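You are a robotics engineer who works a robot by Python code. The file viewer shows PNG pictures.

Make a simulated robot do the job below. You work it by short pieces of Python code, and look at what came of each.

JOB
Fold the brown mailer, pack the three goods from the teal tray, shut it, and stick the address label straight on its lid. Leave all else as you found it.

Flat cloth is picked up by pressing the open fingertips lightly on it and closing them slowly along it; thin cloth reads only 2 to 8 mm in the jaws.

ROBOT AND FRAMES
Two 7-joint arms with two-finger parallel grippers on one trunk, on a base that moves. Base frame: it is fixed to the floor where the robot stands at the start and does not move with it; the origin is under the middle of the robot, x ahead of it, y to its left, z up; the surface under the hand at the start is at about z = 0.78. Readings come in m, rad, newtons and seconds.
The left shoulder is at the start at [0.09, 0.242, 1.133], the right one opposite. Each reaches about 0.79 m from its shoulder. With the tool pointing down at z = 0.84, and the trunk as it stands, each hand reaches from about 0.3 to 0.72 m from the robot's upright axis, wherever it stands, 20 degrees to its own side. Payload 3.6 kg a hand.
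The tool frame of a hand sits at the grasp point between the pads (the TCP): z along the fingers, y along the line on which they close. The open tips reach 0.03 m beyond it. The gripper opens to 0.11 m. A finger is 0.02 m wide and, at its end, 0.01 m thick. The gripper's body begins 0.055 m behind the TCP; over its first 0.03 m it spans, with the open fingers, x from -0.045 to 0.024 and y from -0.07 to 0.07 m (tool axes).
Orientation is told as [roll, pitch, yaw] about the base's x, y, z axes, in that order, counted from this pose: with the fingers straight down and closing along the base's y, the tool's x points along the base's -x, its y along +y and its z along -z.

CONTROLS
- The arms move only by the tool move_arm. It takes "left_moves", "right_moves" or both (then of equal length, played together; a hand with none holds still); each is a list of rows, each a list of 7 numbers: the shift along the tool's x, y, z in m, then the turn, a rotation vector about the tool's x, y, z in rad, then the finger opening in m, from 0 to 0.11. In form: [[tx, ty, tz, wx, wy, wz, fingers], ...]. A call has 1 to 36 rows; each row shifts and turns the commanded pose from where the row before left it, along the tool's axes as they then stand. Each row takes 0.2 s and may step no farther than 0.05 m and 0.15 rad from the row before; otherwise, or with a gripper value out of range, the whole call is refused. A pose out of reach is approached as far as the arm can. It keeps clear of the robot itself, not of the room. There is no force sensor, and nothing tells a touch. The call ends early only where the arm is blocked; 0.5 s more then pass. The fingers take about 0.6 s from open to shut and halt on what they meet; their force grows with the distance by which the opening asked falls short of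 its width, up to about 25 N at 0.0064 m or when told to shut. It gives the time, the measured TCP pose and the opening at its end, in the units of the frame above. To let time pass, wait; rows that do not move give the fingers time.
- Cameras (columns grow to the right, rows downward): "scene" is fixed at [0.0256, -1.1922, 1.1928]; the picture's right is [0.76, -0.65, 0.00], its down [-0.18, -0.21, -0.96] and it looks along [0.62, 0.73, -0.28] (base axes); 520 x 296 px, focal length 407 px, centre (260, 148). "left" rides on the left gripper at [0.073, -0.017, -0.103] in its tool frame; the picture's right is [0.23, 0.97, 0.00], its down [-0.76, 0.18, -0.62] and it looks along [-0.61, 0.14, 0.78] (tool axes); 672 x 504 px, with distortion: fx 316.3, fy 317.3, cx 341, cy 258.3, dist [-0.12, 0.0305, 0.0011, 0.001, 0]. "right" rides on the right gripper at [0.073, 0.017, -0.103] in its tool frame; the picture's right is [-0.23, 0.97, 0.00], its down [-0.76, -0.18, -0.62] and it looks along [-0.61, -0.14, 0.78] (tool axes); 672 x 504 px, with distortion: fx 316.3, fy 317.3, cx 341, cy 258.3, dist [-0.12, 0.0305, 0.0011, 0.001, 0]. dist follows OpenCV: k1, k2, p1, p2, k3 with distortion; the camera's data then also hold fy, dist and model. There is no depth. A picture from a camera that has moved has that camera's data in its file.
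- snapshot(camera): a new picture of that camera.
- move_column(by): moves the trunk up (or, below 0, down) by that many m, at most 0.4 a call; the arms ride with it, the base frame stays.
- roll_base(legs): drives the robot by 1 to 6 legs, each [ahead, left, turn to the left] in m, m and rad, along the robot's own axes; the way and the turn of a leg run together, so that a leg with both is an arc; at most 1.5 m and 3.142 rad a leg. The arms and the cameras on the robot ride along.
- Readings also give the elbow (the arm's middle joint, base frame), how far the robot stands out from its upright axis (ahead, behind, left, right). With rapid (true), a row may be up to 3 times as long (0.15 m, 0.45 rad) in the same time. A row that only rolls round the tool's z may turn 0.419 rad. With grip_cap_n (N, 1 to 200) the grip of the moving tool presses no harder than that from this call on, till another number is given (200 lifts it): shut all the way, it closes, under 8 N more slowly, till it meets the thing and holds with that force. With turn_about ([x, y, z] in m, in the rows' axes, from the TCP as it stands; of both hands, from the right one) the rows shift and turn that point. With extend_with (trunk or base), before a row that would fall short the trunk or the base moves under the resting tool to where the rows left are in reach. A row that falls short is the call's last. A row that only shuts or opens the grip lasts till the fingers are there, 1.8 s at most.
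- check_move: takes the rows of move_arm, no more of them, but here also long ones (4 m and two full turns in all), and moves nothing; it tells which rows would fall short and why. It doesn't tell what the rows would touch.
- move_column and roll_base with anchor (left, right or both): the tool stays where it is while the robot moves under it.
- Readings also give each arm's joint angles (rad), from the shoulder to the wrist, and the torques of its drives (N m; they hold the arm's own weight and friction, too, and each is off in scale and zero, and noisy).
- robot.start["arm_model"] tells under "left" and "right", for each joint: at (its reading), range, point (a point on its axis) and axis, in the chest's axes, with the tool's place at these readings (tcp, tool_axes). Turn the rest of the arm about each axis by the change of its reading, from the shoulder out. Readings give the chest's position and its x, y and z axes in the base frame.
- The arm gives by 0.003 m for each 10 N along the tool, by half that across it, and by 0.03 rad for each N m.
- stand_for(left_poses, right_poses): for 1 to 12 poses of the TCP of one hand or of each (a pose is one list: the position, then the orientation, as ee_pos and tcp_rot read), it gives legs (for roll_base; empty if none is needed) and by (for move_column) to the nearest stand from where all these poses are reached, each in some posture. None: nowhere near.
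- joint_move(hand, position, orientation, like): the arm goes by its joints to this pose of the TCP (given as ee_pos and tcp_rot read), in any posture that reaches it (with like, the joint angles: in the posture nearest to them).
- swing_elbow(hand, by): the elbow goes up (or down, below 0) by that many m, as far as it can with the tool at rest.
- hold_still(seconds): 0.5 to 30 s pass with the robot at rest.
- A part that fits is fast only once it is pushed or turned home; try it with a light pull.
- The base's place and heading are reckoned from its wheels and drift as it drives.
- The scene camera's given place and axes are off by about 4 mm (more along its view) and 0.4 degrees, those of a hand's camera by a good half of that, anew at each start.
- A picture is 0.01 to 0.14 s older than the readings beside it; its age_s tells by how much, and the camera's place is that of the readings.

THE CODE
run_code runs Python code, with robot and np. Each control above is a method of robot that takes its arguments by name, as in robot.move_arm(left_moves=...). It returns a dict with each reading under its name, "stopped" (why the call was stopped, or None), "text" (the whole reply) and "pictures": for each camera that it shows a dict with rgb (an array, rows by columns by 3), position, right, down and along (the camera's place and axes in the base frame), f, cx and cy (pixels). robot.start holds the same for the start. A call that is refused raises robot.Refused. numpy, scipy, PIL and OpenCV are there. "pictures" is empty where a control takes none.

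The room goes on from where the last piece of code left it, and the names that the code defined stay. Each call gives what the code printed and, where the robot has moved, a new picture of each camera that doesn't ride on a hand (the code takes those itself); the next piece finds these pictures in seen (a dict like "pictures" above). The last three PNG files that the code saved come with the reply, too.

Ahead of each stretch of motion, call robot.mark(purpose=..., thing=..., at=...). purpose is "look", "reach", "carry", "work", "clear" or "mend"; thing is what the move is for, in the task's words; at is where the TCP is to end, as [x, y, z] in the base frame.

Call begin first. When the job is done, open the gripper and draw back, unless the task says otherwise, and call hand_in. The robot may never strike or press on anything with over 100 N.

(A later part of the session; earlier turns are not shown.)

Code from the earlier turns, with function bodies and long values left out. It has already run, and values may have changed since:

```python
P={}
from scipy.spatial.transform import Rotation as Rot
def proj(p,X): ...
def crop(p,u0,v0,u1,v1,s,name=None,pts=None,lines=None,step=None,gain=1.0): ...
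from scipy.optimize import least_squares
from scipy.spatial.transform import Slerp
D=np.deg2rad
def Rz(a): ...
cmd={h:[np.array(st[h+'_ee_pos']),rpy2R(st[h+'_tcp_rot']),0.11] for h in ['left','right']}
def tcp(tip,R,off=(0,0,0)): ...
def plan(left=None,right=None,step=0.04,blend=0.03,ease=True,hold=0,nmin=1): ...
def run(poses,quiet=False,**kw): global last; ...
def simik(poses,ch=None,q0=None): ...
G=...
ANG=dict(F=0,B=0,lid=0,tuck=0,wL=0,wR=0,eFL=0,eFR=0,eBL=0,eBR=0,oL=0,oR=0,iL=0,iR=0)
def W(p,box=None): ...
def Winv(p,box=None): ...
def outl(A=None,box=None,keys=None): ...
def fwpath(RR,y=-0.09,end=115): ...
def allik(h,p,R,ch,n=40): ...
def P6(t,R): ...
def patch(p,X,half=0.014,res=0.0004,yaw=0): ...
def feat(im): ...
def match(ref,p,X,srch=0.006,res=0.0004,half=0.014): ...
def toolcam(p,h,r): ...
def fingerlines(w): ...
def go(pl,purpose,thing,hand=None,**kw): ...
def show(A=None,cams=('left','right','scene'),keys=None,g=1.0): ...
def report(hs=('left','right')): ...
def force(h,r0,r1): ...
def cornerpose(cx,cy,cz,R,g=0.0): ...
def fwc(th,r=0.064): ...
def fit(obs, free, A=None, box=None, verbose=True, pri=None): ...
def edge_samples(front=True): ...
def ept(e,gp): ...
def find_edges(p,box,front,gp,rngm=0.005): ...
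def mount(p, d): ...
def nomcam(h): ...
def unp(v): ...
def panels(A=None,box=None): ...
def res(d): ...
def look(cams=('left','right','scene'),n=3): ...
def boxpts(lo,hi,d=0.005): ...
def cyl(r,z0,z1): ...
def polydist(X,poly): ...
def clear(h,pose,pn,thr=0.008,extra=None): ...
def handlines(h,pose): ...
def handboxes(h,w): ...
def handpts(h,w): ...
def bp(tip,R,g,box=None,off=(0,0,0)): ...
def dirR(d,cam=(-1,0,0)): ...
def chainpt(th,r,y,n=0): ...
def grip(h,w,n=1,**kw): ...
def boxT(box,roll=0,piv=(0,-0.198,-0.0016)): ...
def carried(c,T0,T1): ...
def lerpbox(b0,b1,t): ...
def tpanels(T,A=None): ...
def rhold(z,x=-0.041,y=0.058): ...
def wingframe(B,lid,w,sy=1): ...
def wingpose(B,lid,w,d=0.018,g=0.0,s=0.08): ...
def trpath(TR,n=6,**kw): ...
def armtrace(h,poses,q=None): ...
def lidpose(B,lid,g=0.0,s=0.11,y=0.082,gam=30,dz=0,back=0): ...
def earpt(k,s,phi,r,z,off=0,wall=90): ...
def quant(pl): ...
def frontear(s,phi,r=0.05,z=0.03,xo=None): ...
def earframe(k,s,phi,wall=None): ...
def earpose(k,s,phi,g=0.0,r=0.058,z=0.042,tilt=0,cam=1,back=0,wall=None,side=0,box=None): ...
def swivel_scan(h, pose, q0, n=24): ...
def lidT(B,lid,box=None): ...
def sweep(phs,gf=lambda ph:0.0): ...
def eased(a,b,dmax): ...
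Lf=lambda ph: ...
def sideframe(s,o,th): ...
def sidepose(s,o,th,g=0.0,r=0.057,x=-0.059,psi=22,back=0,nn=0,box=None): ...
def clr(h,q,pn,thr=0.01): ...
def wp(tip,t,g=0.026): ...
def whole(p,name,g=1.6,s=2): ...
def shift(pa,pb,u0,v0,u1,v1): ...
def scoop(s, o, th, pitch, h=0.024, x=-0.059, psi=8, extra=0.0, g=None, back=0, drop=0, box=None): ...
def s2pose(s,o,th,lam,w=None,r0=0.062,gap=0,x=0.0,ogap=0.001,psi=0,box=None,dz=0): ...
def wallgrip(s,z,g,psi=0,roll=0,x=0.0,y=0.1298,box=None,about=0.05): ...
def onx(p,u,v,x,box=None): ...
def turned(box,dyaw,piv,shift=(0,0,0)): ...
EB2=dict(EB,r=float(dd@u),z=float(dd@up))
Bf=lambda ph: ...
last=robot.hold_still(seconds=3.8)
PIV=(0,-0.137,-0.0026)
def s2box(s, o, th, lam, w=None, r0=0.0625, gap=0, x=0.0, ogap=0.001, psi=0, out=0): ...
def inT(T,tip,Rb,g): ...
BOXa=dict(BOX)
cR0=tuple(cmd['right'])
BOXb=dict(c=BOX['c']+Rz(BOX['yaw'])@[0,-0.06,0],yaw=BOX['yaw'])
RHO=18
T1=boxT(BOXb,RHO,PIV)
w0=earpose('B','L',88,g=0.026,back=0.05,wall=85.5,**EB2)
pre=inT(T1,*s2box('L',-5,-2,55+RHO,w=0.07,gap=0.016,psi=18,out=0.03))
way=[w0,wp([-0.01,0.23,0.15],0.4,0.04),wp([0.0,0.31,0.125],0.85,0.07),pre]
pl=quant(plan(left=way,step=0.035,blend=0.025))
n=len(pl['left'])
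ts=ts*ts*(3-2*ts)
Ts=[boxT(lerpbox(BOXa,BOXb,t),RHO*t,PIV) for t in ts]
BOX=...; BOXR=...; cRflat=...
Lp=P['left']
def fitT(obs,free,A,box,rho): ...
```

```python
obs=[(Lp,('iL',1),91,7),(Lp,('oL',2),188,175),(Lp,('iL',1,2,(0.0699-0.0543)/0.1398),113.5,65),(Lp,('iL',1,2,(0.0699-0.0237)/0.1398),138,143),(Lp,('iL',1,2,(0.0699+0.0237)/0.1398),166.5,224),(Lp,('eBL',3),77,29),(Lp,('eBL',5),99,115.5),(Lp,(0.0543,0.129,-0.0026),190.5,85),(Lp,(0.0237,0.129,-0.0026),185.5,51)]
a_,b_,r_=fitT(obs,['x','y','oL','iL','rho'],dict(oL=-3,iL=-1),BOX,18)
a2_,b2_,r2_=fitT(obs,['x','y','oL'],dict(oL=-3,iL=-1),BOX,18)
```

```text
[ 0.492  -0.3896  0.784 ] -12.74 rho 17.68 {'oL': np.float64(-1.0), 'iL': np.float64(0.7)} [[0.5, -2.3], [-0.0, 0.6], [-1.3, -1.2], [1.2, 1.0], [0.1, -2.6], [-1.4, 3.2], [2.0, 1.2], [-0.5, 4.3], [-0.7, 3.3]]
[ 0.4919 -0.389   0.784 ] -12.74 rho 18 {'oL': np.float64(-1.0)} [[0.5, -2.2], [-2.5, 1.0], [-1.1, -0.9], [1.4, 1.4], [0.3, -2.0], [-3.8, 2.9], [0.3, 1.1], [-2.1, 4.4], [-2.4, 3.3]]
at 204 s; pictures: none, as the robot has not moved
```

```python
BOX=dict(c=np.array([0.4916,-0.3894,0.784]),yaw=BOX['yaw']);BOXf=dict(BOXb)
def Lq(rho,o,th,lamw,psi,**k): return inT(boxT(BOX,rho,PIV),*s2box('L',o,th,lamw+rho,w=0.07,psi=psi,**k))
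def Rq2(rho): return carried(cRflat,boxT(BOXf),boxT(BOXf,rho,PIV))
app=plan(left=[Lq(18,-1.3,0,55,18,gap=0.014,out=0.004),Lq(17.8,-1,0,55,18,gap=0.002)],step=0.02,blend=0.008)['left']
tt=eased(0,1,0.11)
pl=dict(left=app+[Lq(17.8*(1-t),-1+46*t,23*t,55,18-5*t) for t in tt],right=[Rq2(18)]*len(app)+[Rq2(18*(1-t)) for t in tt])
for q in pl['left']: print(Winv(q[0]+0.03*q[1][:,2]).round(3),end=' ')
armtrace('left',pl['left'][::4])
go(pl,'work','left side wall of the mailer',hand='left')
show(dict(oL=45,iL=23),g=1.2)
```

```text
[-0.     0.313  0.062] [-0.     0.301  0.068] [0.    0.291 0.078] [0.    0.29  0.081] [-0.     0.289  0.084] [0.    0.286 0.086] [0.    0.282 0.088] [-0.     0.278  0.088] [-0.     0.273  0.088] [-0.     0.267  0.087] [-0.     0.261  0.085] [0.    0.253 0.083] [0.    0.247 0.081] [0.    0.244 0.079] [ 1.27  1.32 -1.5   1.6   2.83 -0.94  0.  ] 0.0001 elb [0.29 0.2  1.09] wr [0.53 0.1  0.97]
[ 1.33  1.33 -1.51  1.68  2.75 -0.9   0.12] 0.0 elb [0.29 0.2  1.09] wr [0.53 0.07 0.99]
[ 1.36  1.3  -1.52  1.7   2.72 -0.92  0.18] 0.0 elb [0.3  0.2  1.09] wr [0.53 0.06 0.99]
[ 1.36  1.25 -1.54  1.71  2.67 -0.89  0.22] 0.0 elb [0.31 0.19 1.08] wr [0.54 0.03 0.99]
14 rows: every row is in reach
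t 207.4
left tip(box) [0.0007 0.2405 0.0813] err mm [-0.2 -3.3  2.1] rot [ 0.1 -0.2  0.3] w 0.0695 q [ 1.39  1.24 -1.57  1.72  2.66 -0.87  0.23] tau [14.4  4.2  2.1  1.3  0.5  0.2 -0.1] elb [0.31 0.19 1.08]
right tip(box) [-0.0373 -0.1331  0.043 ] err mm [-1.7  1.2  2. ] rot [ 0.2 -0.2 -0.3] w 0.0091 q [ 1.76  0.57 -2.08  2.3   1.07 -1.71  2.52] tau [10.4  1.3  3.4  1.2  0.   0.1 -0.1] elb [ 0.27 -0.74  1.11]
at 207 s; pictures: scene, a.png, b.png, c.png
```

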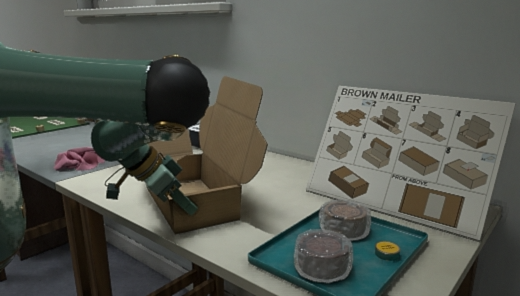

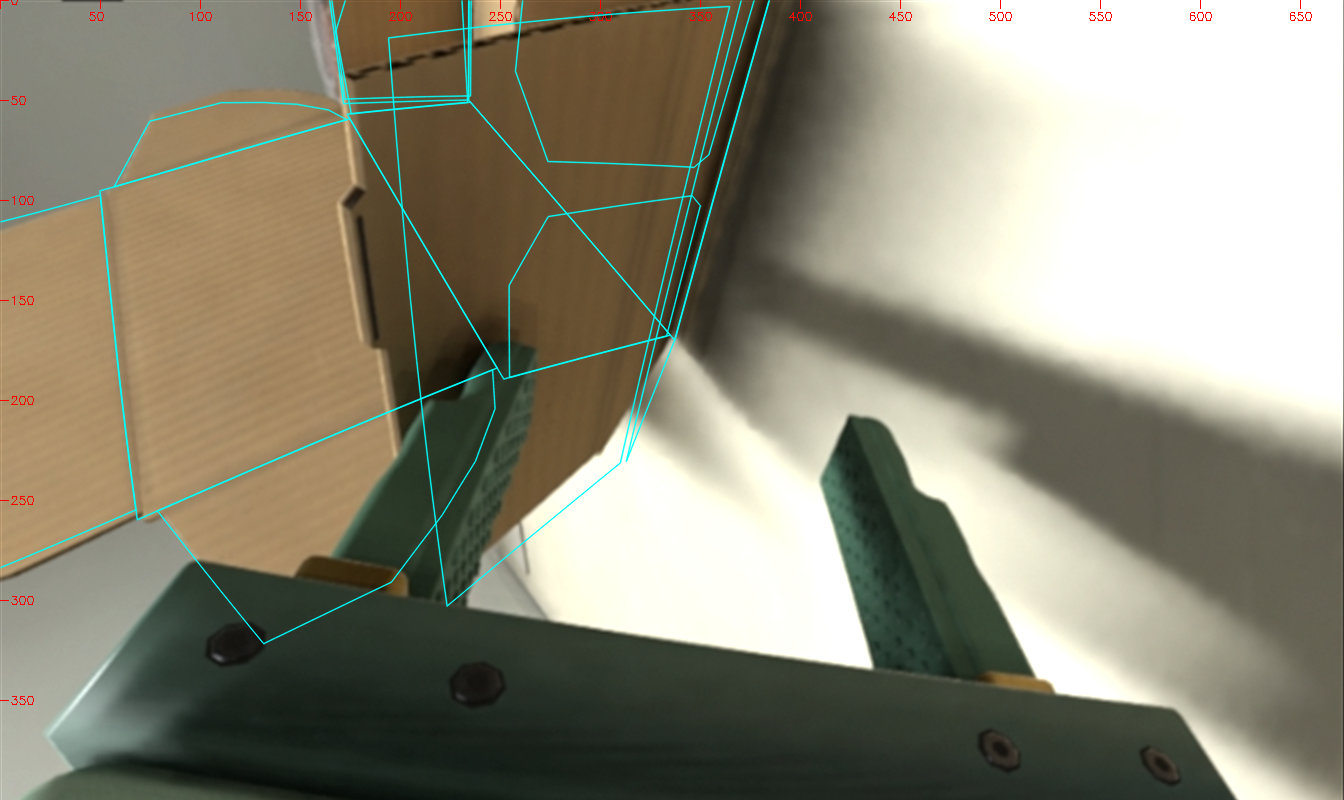

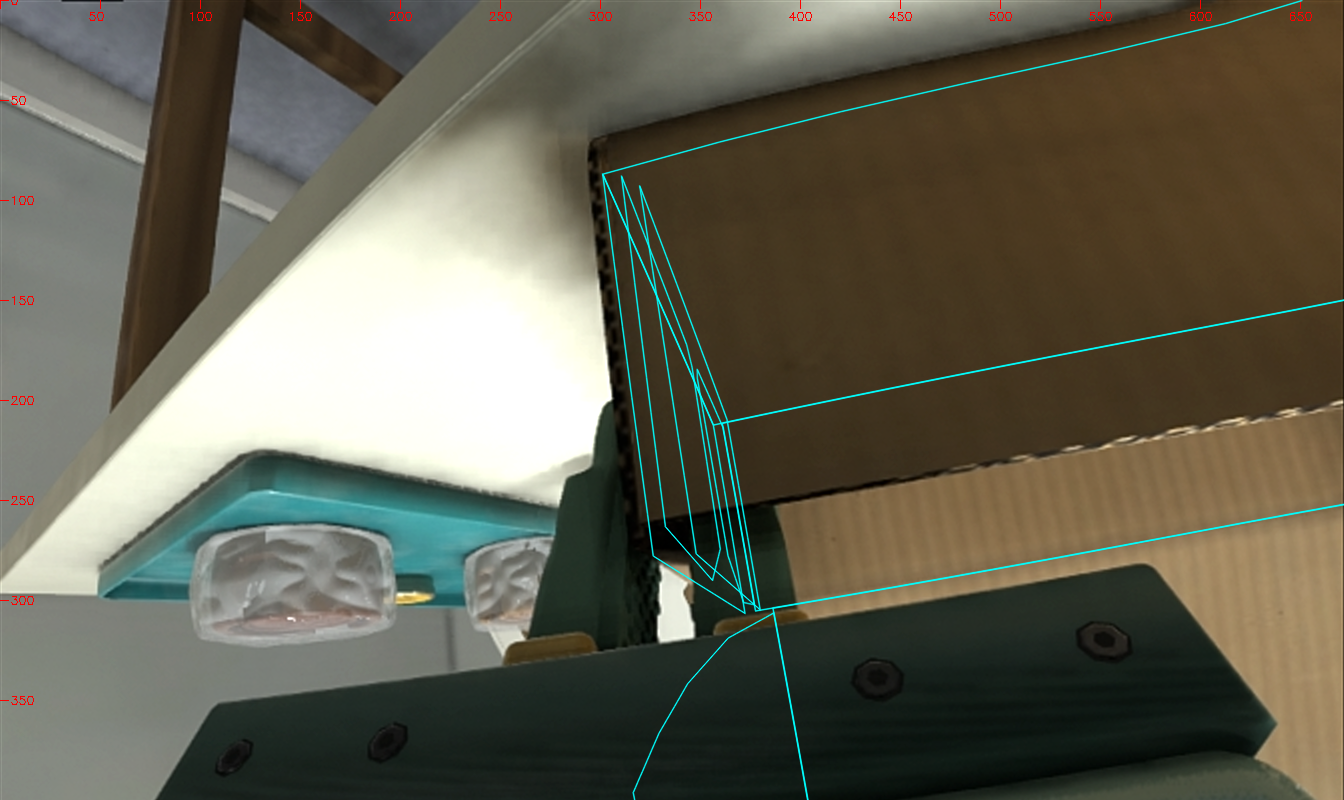

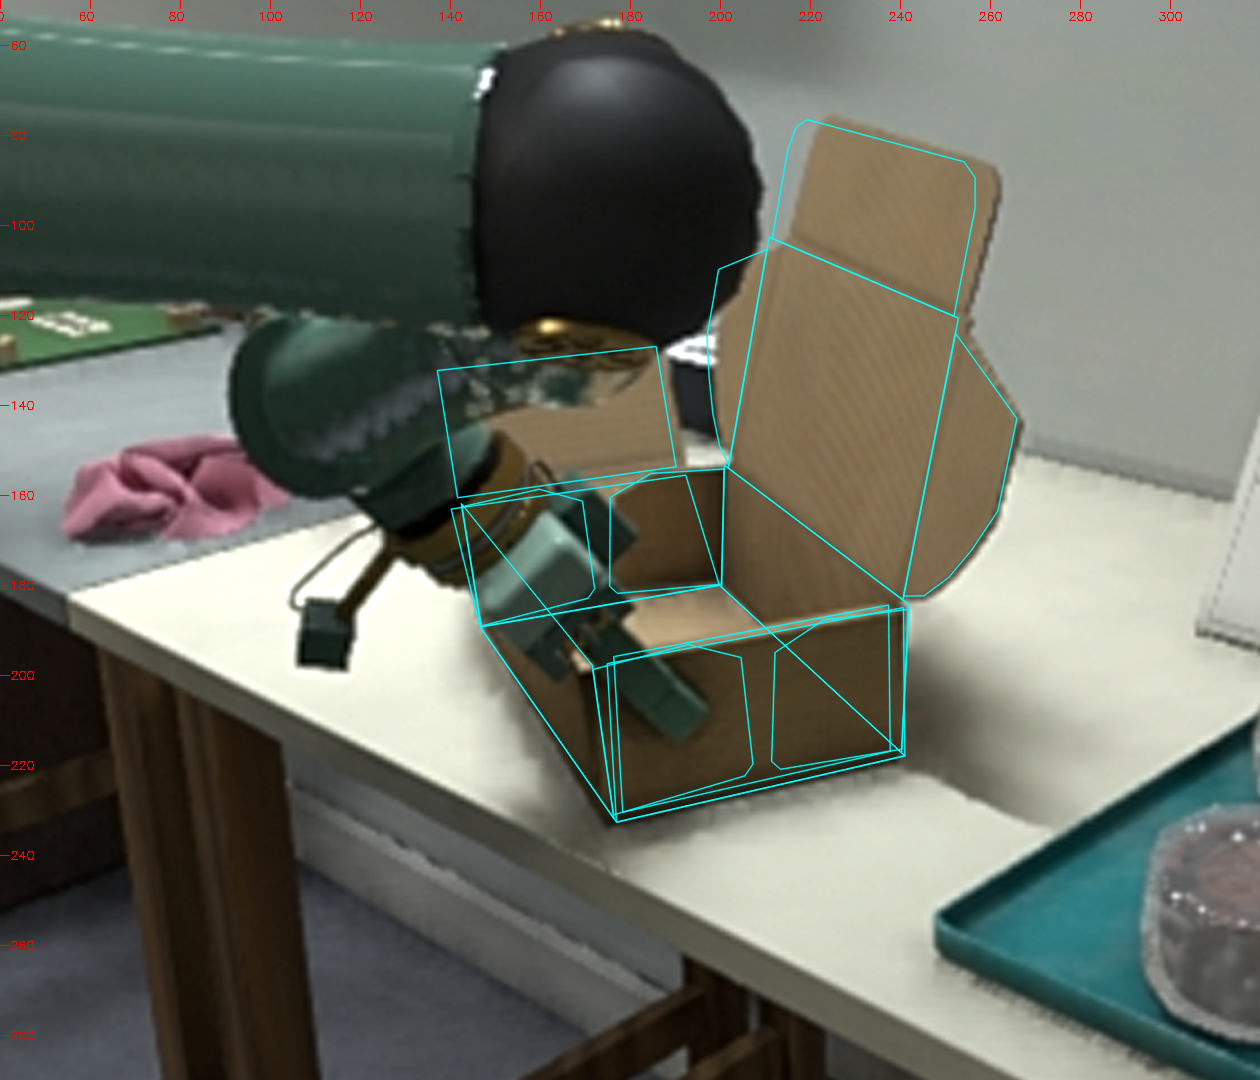

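```python
SCH=np.array([(60,29,54,11),(75,36,52,8),(87,44,49.5,5),(90,55,46,2),(90,65,43.5,1),(90,75,41,0),(90,83,39,0),(90,90,37,0)],float)
print([round(float(s2box('L',o,th,lam)[2]),4) for o,th,lam,ps in SCH])
way=[Lq(0,o,th,lam,ps) for o,th,lam,ps in SCH]
pl=plan(left=way,step=0.017,blend=0.004)
go(pl,'work','inner wall of the left side')
show(dict(oL=90,iL=90,eFL=90,eBL=90),cams=('left','scene'))
```

```text
[-0.0784, -0.0046, 0.0499, 0.0662, 0.0704, 0.0726, 0.0729, 0.072]
14 rows: every row is in reach
t 210.6
left tip(box) [-1.000e-04  1.073e-01  6.520e-02] err mm [-0.4 -0.9  1.2] rot [ 0.  -0.1  0.1] w 0.0699 q [ 1.67  0.82 -1.78  1.74  2.22 -0.96  0.93] tau [16.6 -1.1  2.2  1.   0.3  0.5 -0.2] elb [0.41 0.08 1.1 ]
at 211 s; pictures: scene, a.png, c.png
```

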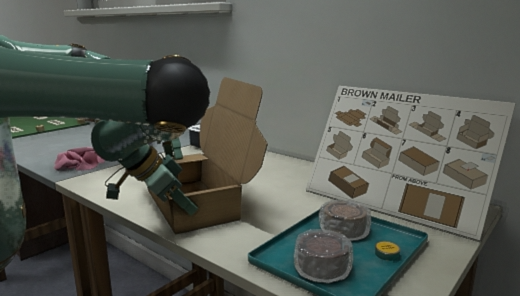

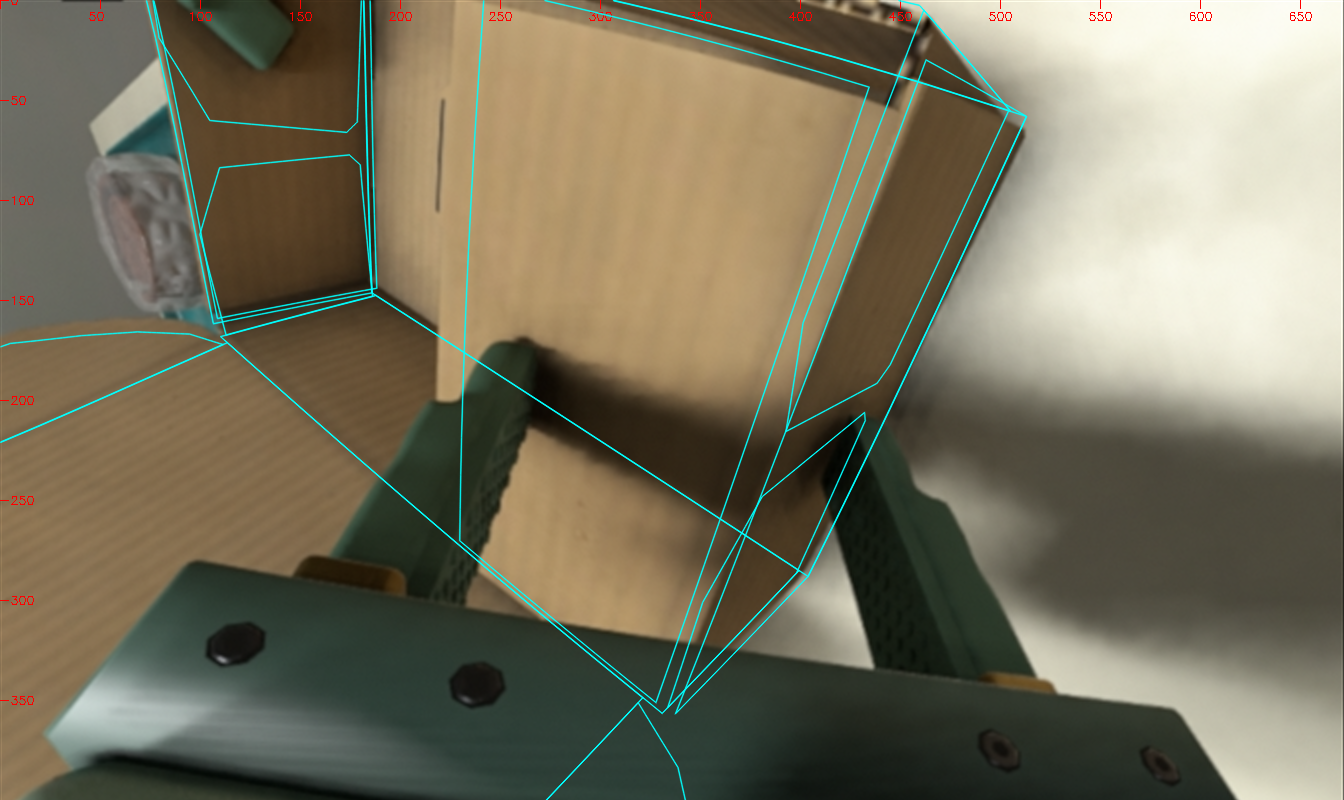

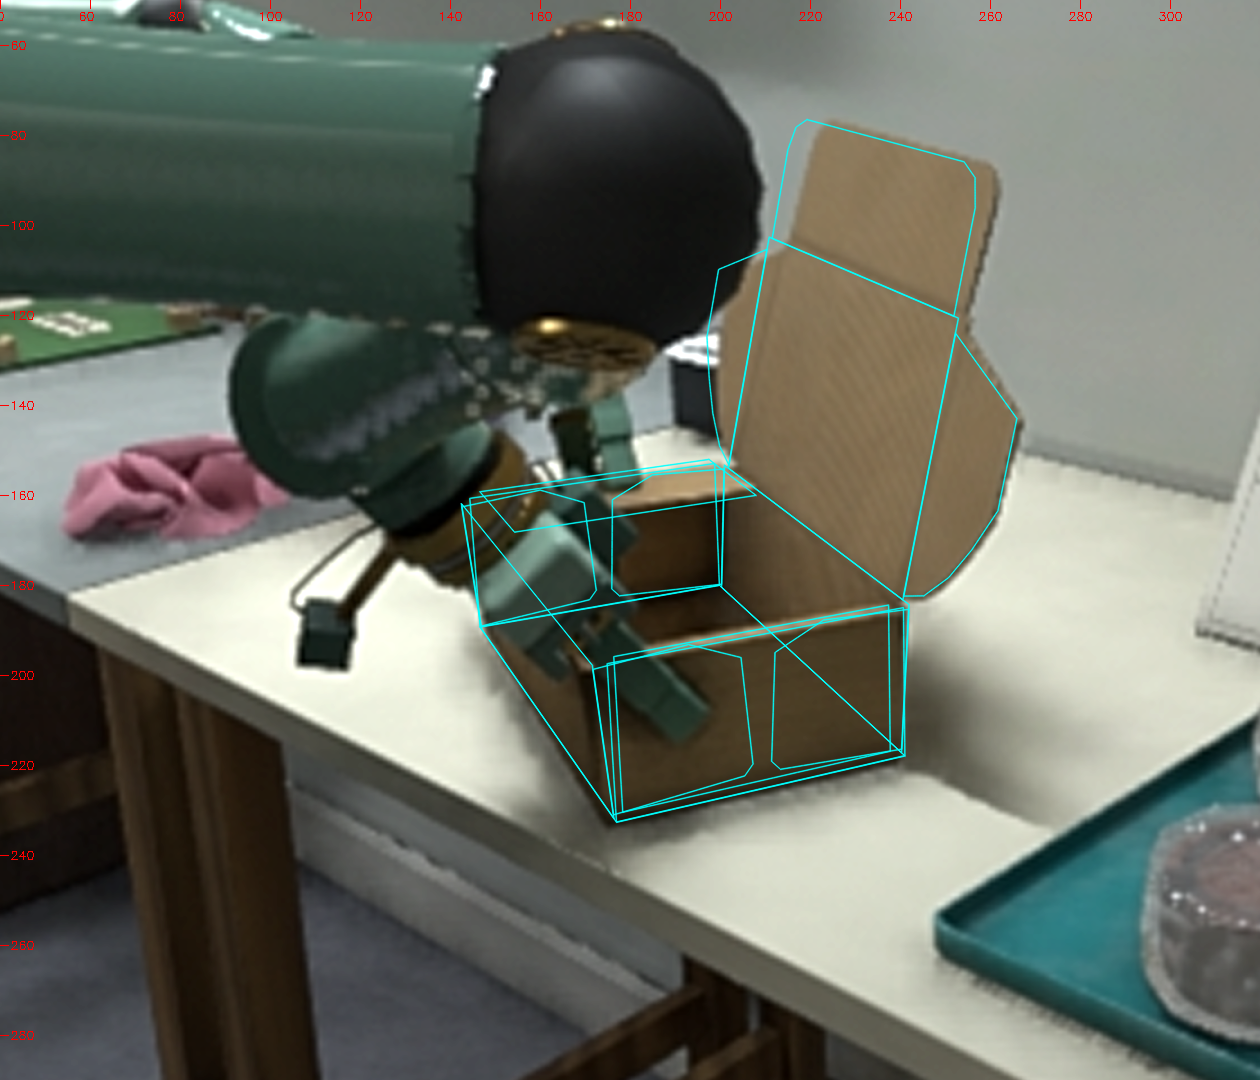

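```python
BOX=dict(c=BOX['c']+Rz(BOX['yaw'])@[0.002,0,0],yaw=BOX['yaw']);T0=boxT(BOX)
ths=[96,103,111,119,127,135,142,149,155,160,164,167]
pl=quant(dict(left=[inT(T0,*s2box('L',90,th,np.interp(th,[90,120,150,167],[37,25,12,2]),psi=np.interp(th,[110,167],[0,19]),x=-0.001,out=np.interp(th,[135,167],[0,0.012]))) for th in ths]))
print([round(q[2],4) for q in pl['left']],Winv(pl['left'][-1][0]+0.03*pl['left'][-1][1][:,2]).round(4))
go(pl,'work','inner wall of the left side')
show(dict(oL=90,iL=167,eFL=90,eBL=90),cams=('left','scene'),g=1.6)
```

```text
[0.07, 0.07, np.float64(0.063), np.float64(0.0584), np.float64(0.0531), np.float64(0.0474), np.float64(0.0438), np.float64(0.0393), np.float64(0.0348), np.float64(0.0306), np.float64(0.0241), np.float64(0.0241)] [-0.001   0.1258  0.0188]
12 rows: every row is in reach
t 213.6
left tip(box) [-0.0007  0.1225  0.0207] err mm [-0.5 -3.1  1.8] rot [-0.4 -0.2  0. ] w 0.0224 q [ 1.88  0.54 -2.12  1.96  1.41 -1.19  1.94] tau [13.6  0.5 -1.  -0.3 -0.  -0.5 -0.4] elb [0.44 0.01 1.15]
at 214 s; pictures: scene, a.png, c.png
```

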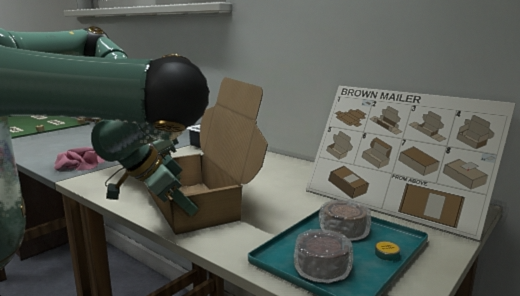

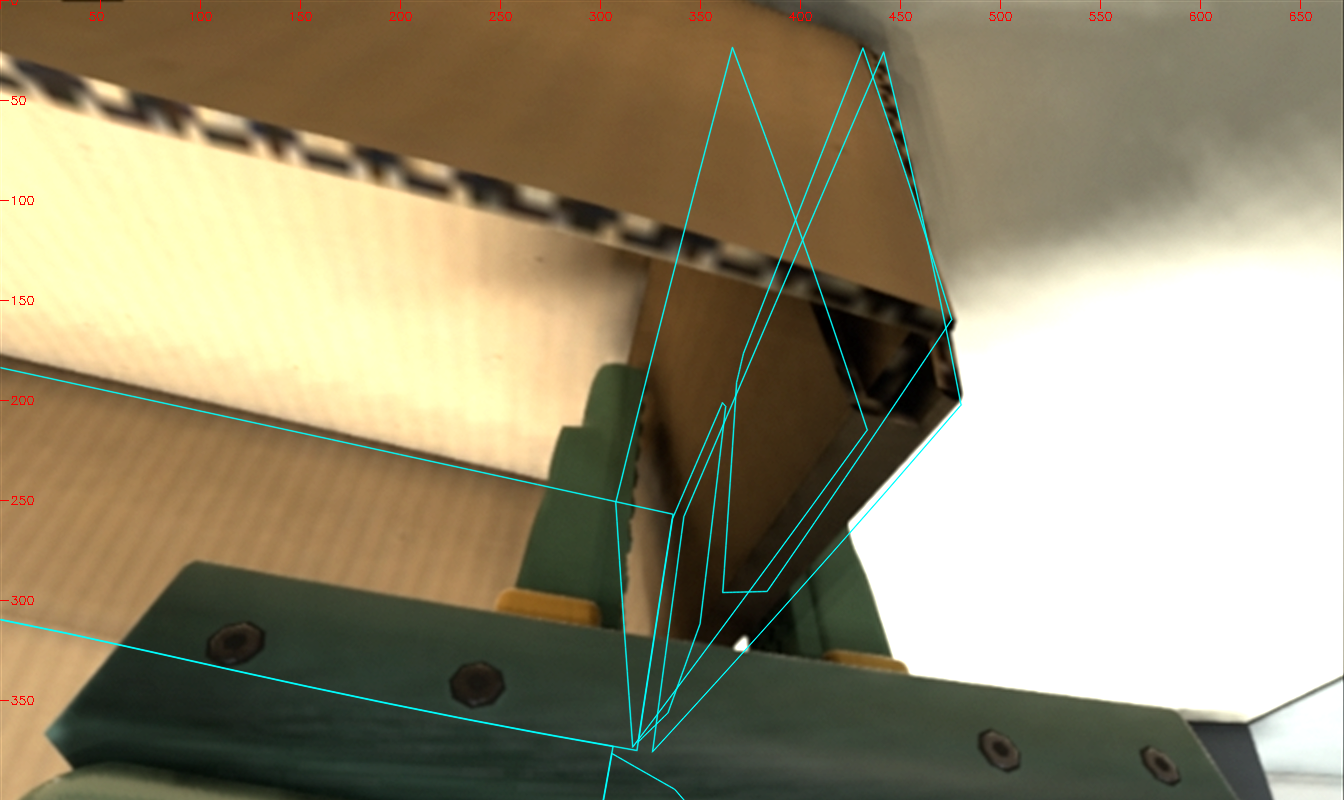

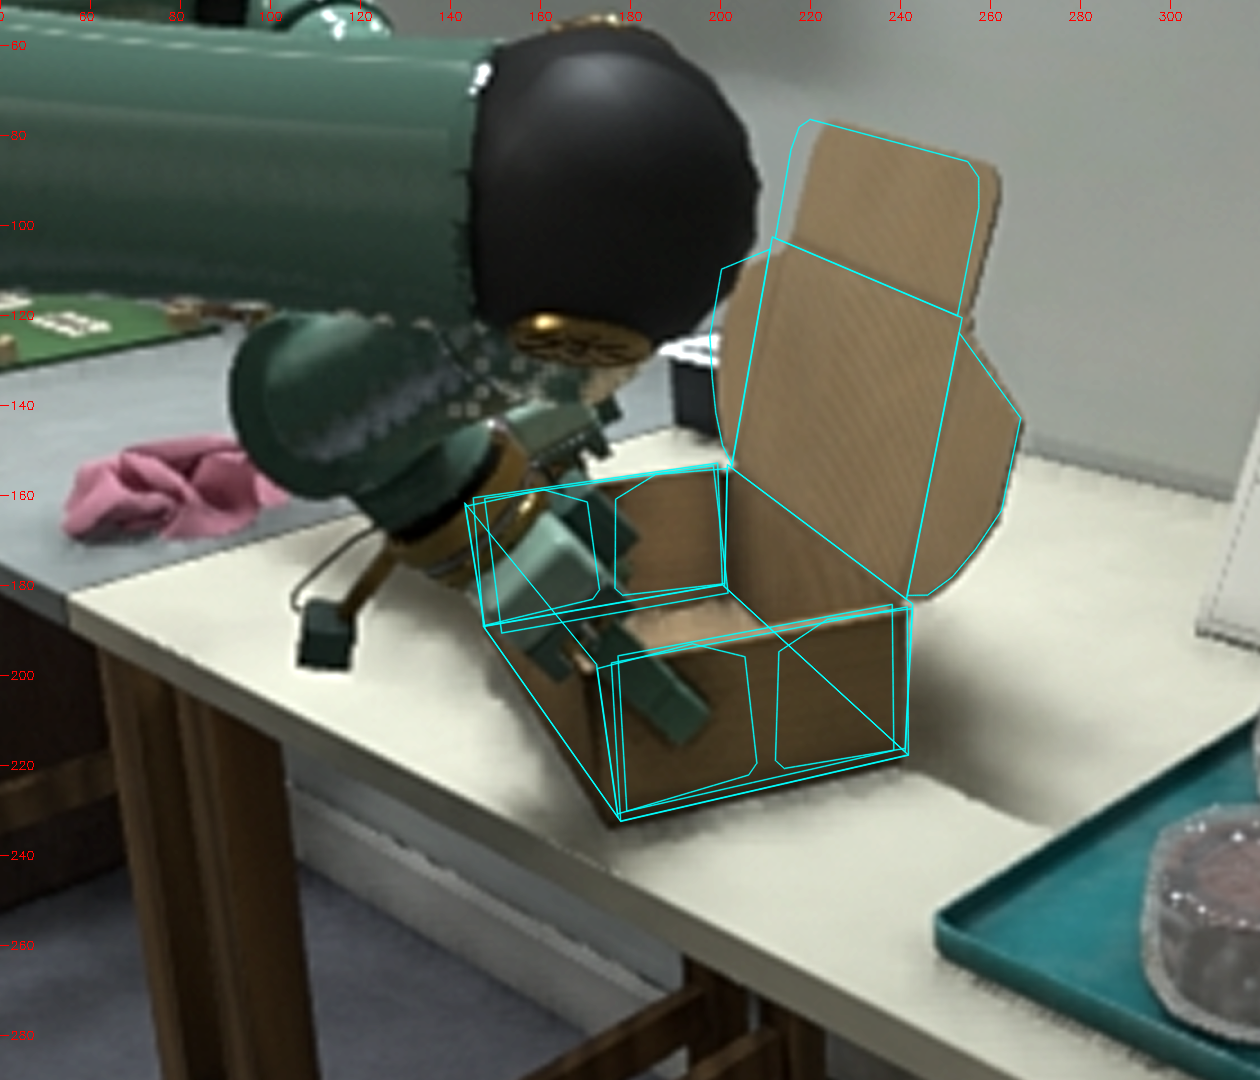

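```python
YL=0.1315
wg=lambda z,g,roll=0:wallgrip('L',z,g,psi=19,x=-0.001,y=YL,roll=roll)
pl=dict(left=[wg(0.0165,0.016),wg(0.0145,0.005,0.5),wg(0.0135,0.005,1),wg(0.0135,0.005,1)])
go(pl,'work','press the left inner wall home');r0=last
run(dict(left=[wg(z,0.005,1.2) for z in (0.009,0.004,-0.001,-0.005,-0.008,-0.008)]));print('F',force('left',r0,last).round(1))
look(('left',));crop(P['left'],340,190,490,330,7,'a.png',gain=3)
```

```text
4 rows: every row is in reach
t 215.1
left tip(box) [-0.0013  0.1316  0.0186] err mm [-0.6 -0.1  5. ] rot [-0.4 -0.3 -0.7] w 0.0094 q [ 1.88  0.52 -2.14  1.95  1.42 -1.23  1.94] tau [11.9 -2.4 -0.5  0.4  0.2  0.5 -0. ] elb [0.44 0.   1.15]
t 216.6
left tip(box) [-0.0005  0.1308  0.0056] err mm [ 0.2 -1.5 13.6] rot [-0.7  0.1 -0.8] w 0.0094 q [ 1.85  0.52 -2.14  1.92  1.4  -1.21  1.92] tau [ 3.2 -3.2 -4.7 -0.5  0.8  0.8  0. ] elb [0.44 0.   1.14]
F [-3.2  1.6 18.9]
at 217 s; pictures: scene, a.png
```

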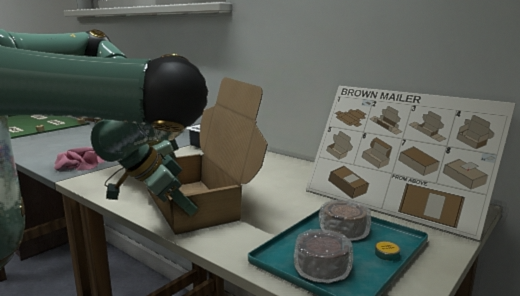

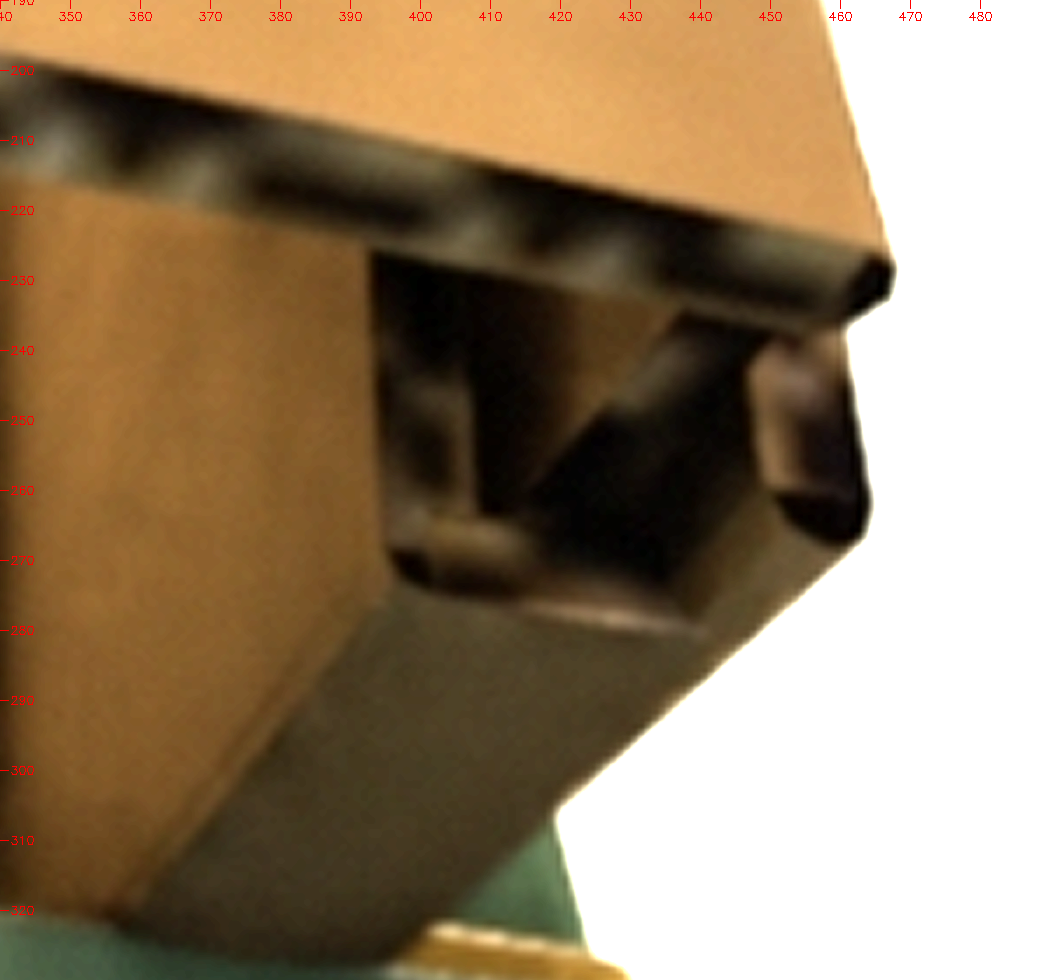

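```python
robot.mark(purpose='work',thing='check that the left tabs hold',at=[float(x) for x in cmd['left'][0]])
run(dict(left=[wg(-0.008,0.02,1.0)]*2+[wg(z,0.02) for z in (0.002,0.012,0.016)]))
look(('left','scene'));crop(P['left'],320,150,490,330,6,'a.png',gain=3);crop(P['left'],0,0,672,400,2,'b.png',gain=1.3)
```

```text
t 218.7
left tip(box) [0.0014 0.1297 0.0171] err mm [ 1.8 -2.3  1. ] rot [ 0.1 -0.3  0.1] w 0.0208 q [ 1.89  0.52 -2.15  1.95  1.43 -1.21  1.95] tau [17.9 -1.4  1.3 -0.4 -0.2 -0.  -0.2] elb [ 0.44 -0.    1.16]
at 219 s; pictures: scene, a.png, b.png
```

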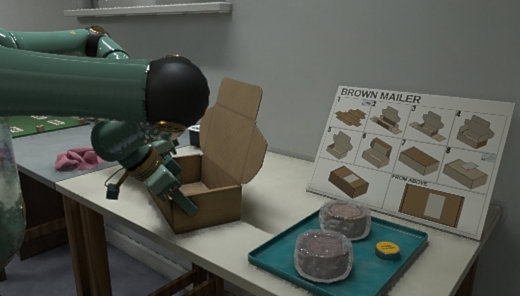

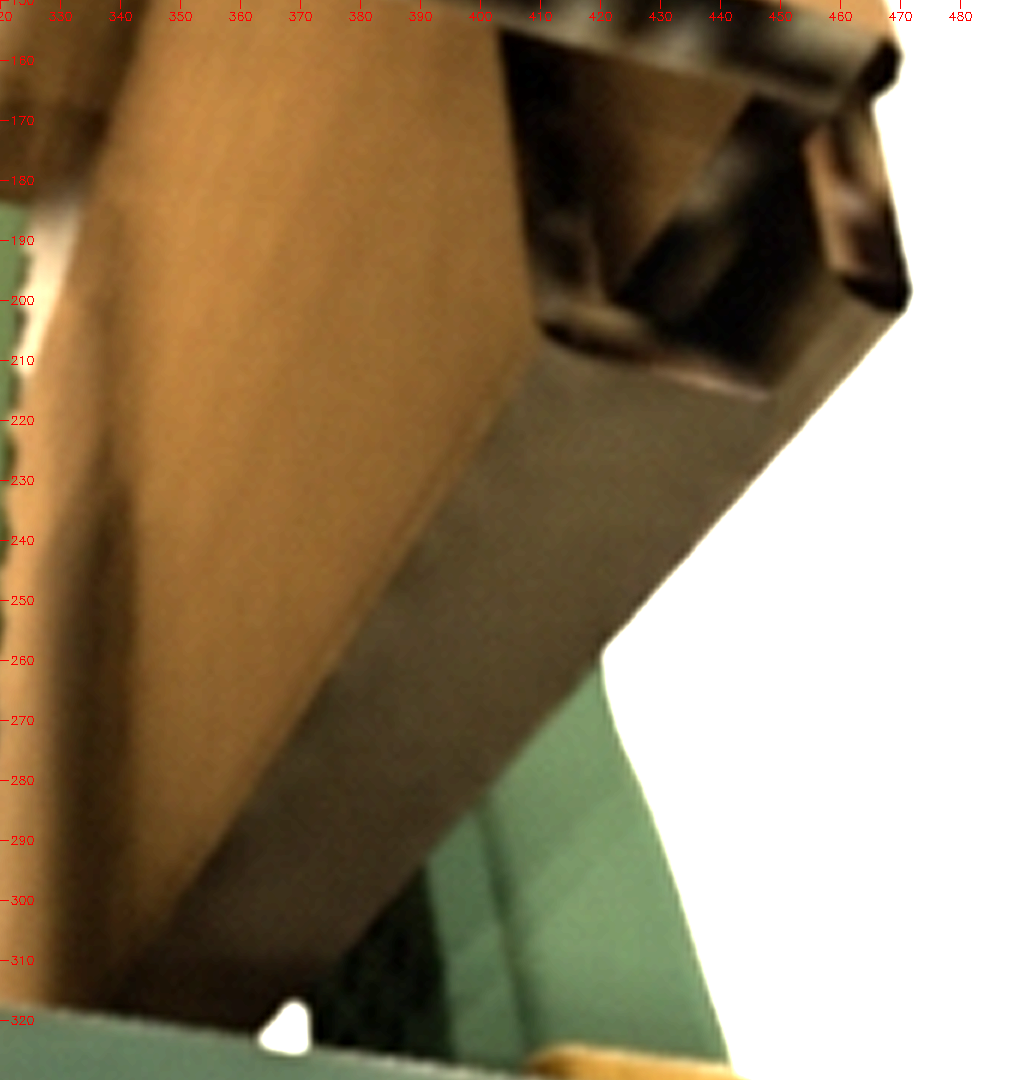

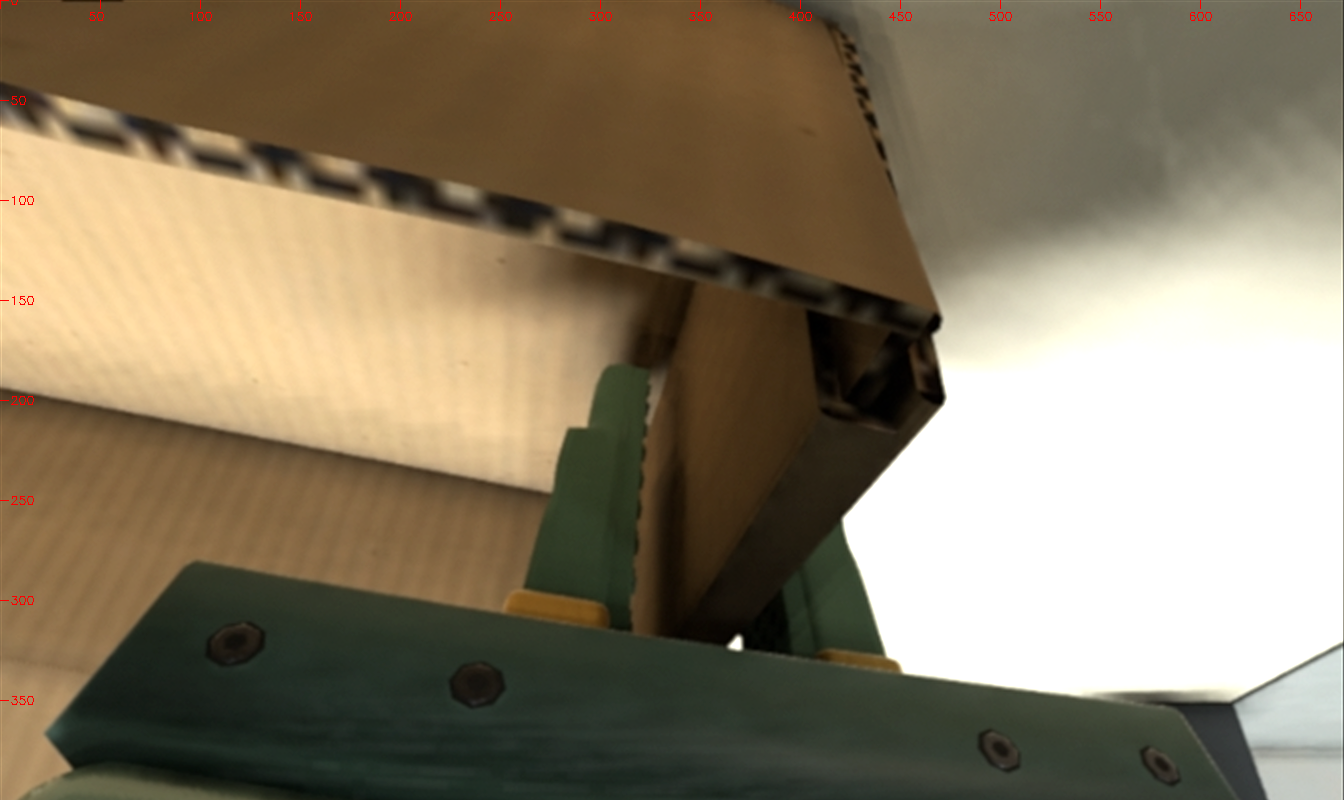

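```python
import inspect
print(report('LR') if False else '')
print(ANG); print(BOX); print(G)
for h in cmd: print(h, cmd[h])
print(list(seen.keys()))
```

```text
{'F': 85.8, 'B': 86.5, 'lid': -9, 'tuck': 0, 'wL': 0, 'wR': 0, 'eFL': 87.5, 'eFR': 90, 'eBL': 86, 'eBR': 90, 'oL': 0, 'oR': 90, 'iL': 0, 'iR': 180}
{'c': array([ 0.49355073, -0.38984119,  0.784     ]), 'yaw': np.float64(-12.743921930609881)}
{'a': 0.075, 'b': 0.1355, 'be': 0.1316, 'hf': 0.0796, 'hb': 0.08, 'ld': 0.1445, 'lw': 0.1245, 'tw': 0.1196, 'th': 0.0736, 'ho': 0.0805, 'sp': 0.0065, 'hi': 0.0796, 'wi': 0.0699}
left [array([ 0.51205703, -0.25920545,  0.82836556]), array([[-0.92222641,  0.22059397,  0.31754802],
       [ 0.20857569,  0.97536573, -0.07181837],
       [-0.32556815,  0.        , -0.94551858]]), 0.02]
right [array([ 0.40950874, -0.5078334 ,  0.84864032]), array([[-7.65962308e-01,  2.34897607e-01,  5.98435341e-01],
       [ 1.85101840e-01,  9.72020120e-01, -1.44617407e-01],
       [-6.15661475e-01,  3.46944695e-18, -7.88010754e-01]]), 0.0]
['scene']
at 219 s; pictures: none, as the robot has not moved
```

```python
ANG.update(oL=90,iL=180,eFL=90,eBL=90)
look()
show()
report()
```

```text
left tip(box) [0.0014 0.1297 0.0171] err mm [ 1.8 -2.3  1. ] rot [ 0.1 -0.3  0.1] w 0.0208 q [ 1.89  0.52 -2.15  1.95  1.43 -1.21  1.95] tau [17.9 -1.4  1.3 -0.4 -0.2 -0.  -0.2] elb [ 0.44 -0.    1.16]
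right tip(box) [-0.0394 -0.1343  0.0439] err mm [-2.   0.1  2.9] rot [-0.1 -0.2 -0.4] w 0.0091 q [ 1.75  0.57 -2.09  2.29  1.07 -1.71  2.52] tau [10.6  0.   4.1  1.6 -0.1  0.3  0. ] elb [ 0.27 -0.75  1.12]
at 219 s; pictures: a.png, b.png, c.png
```

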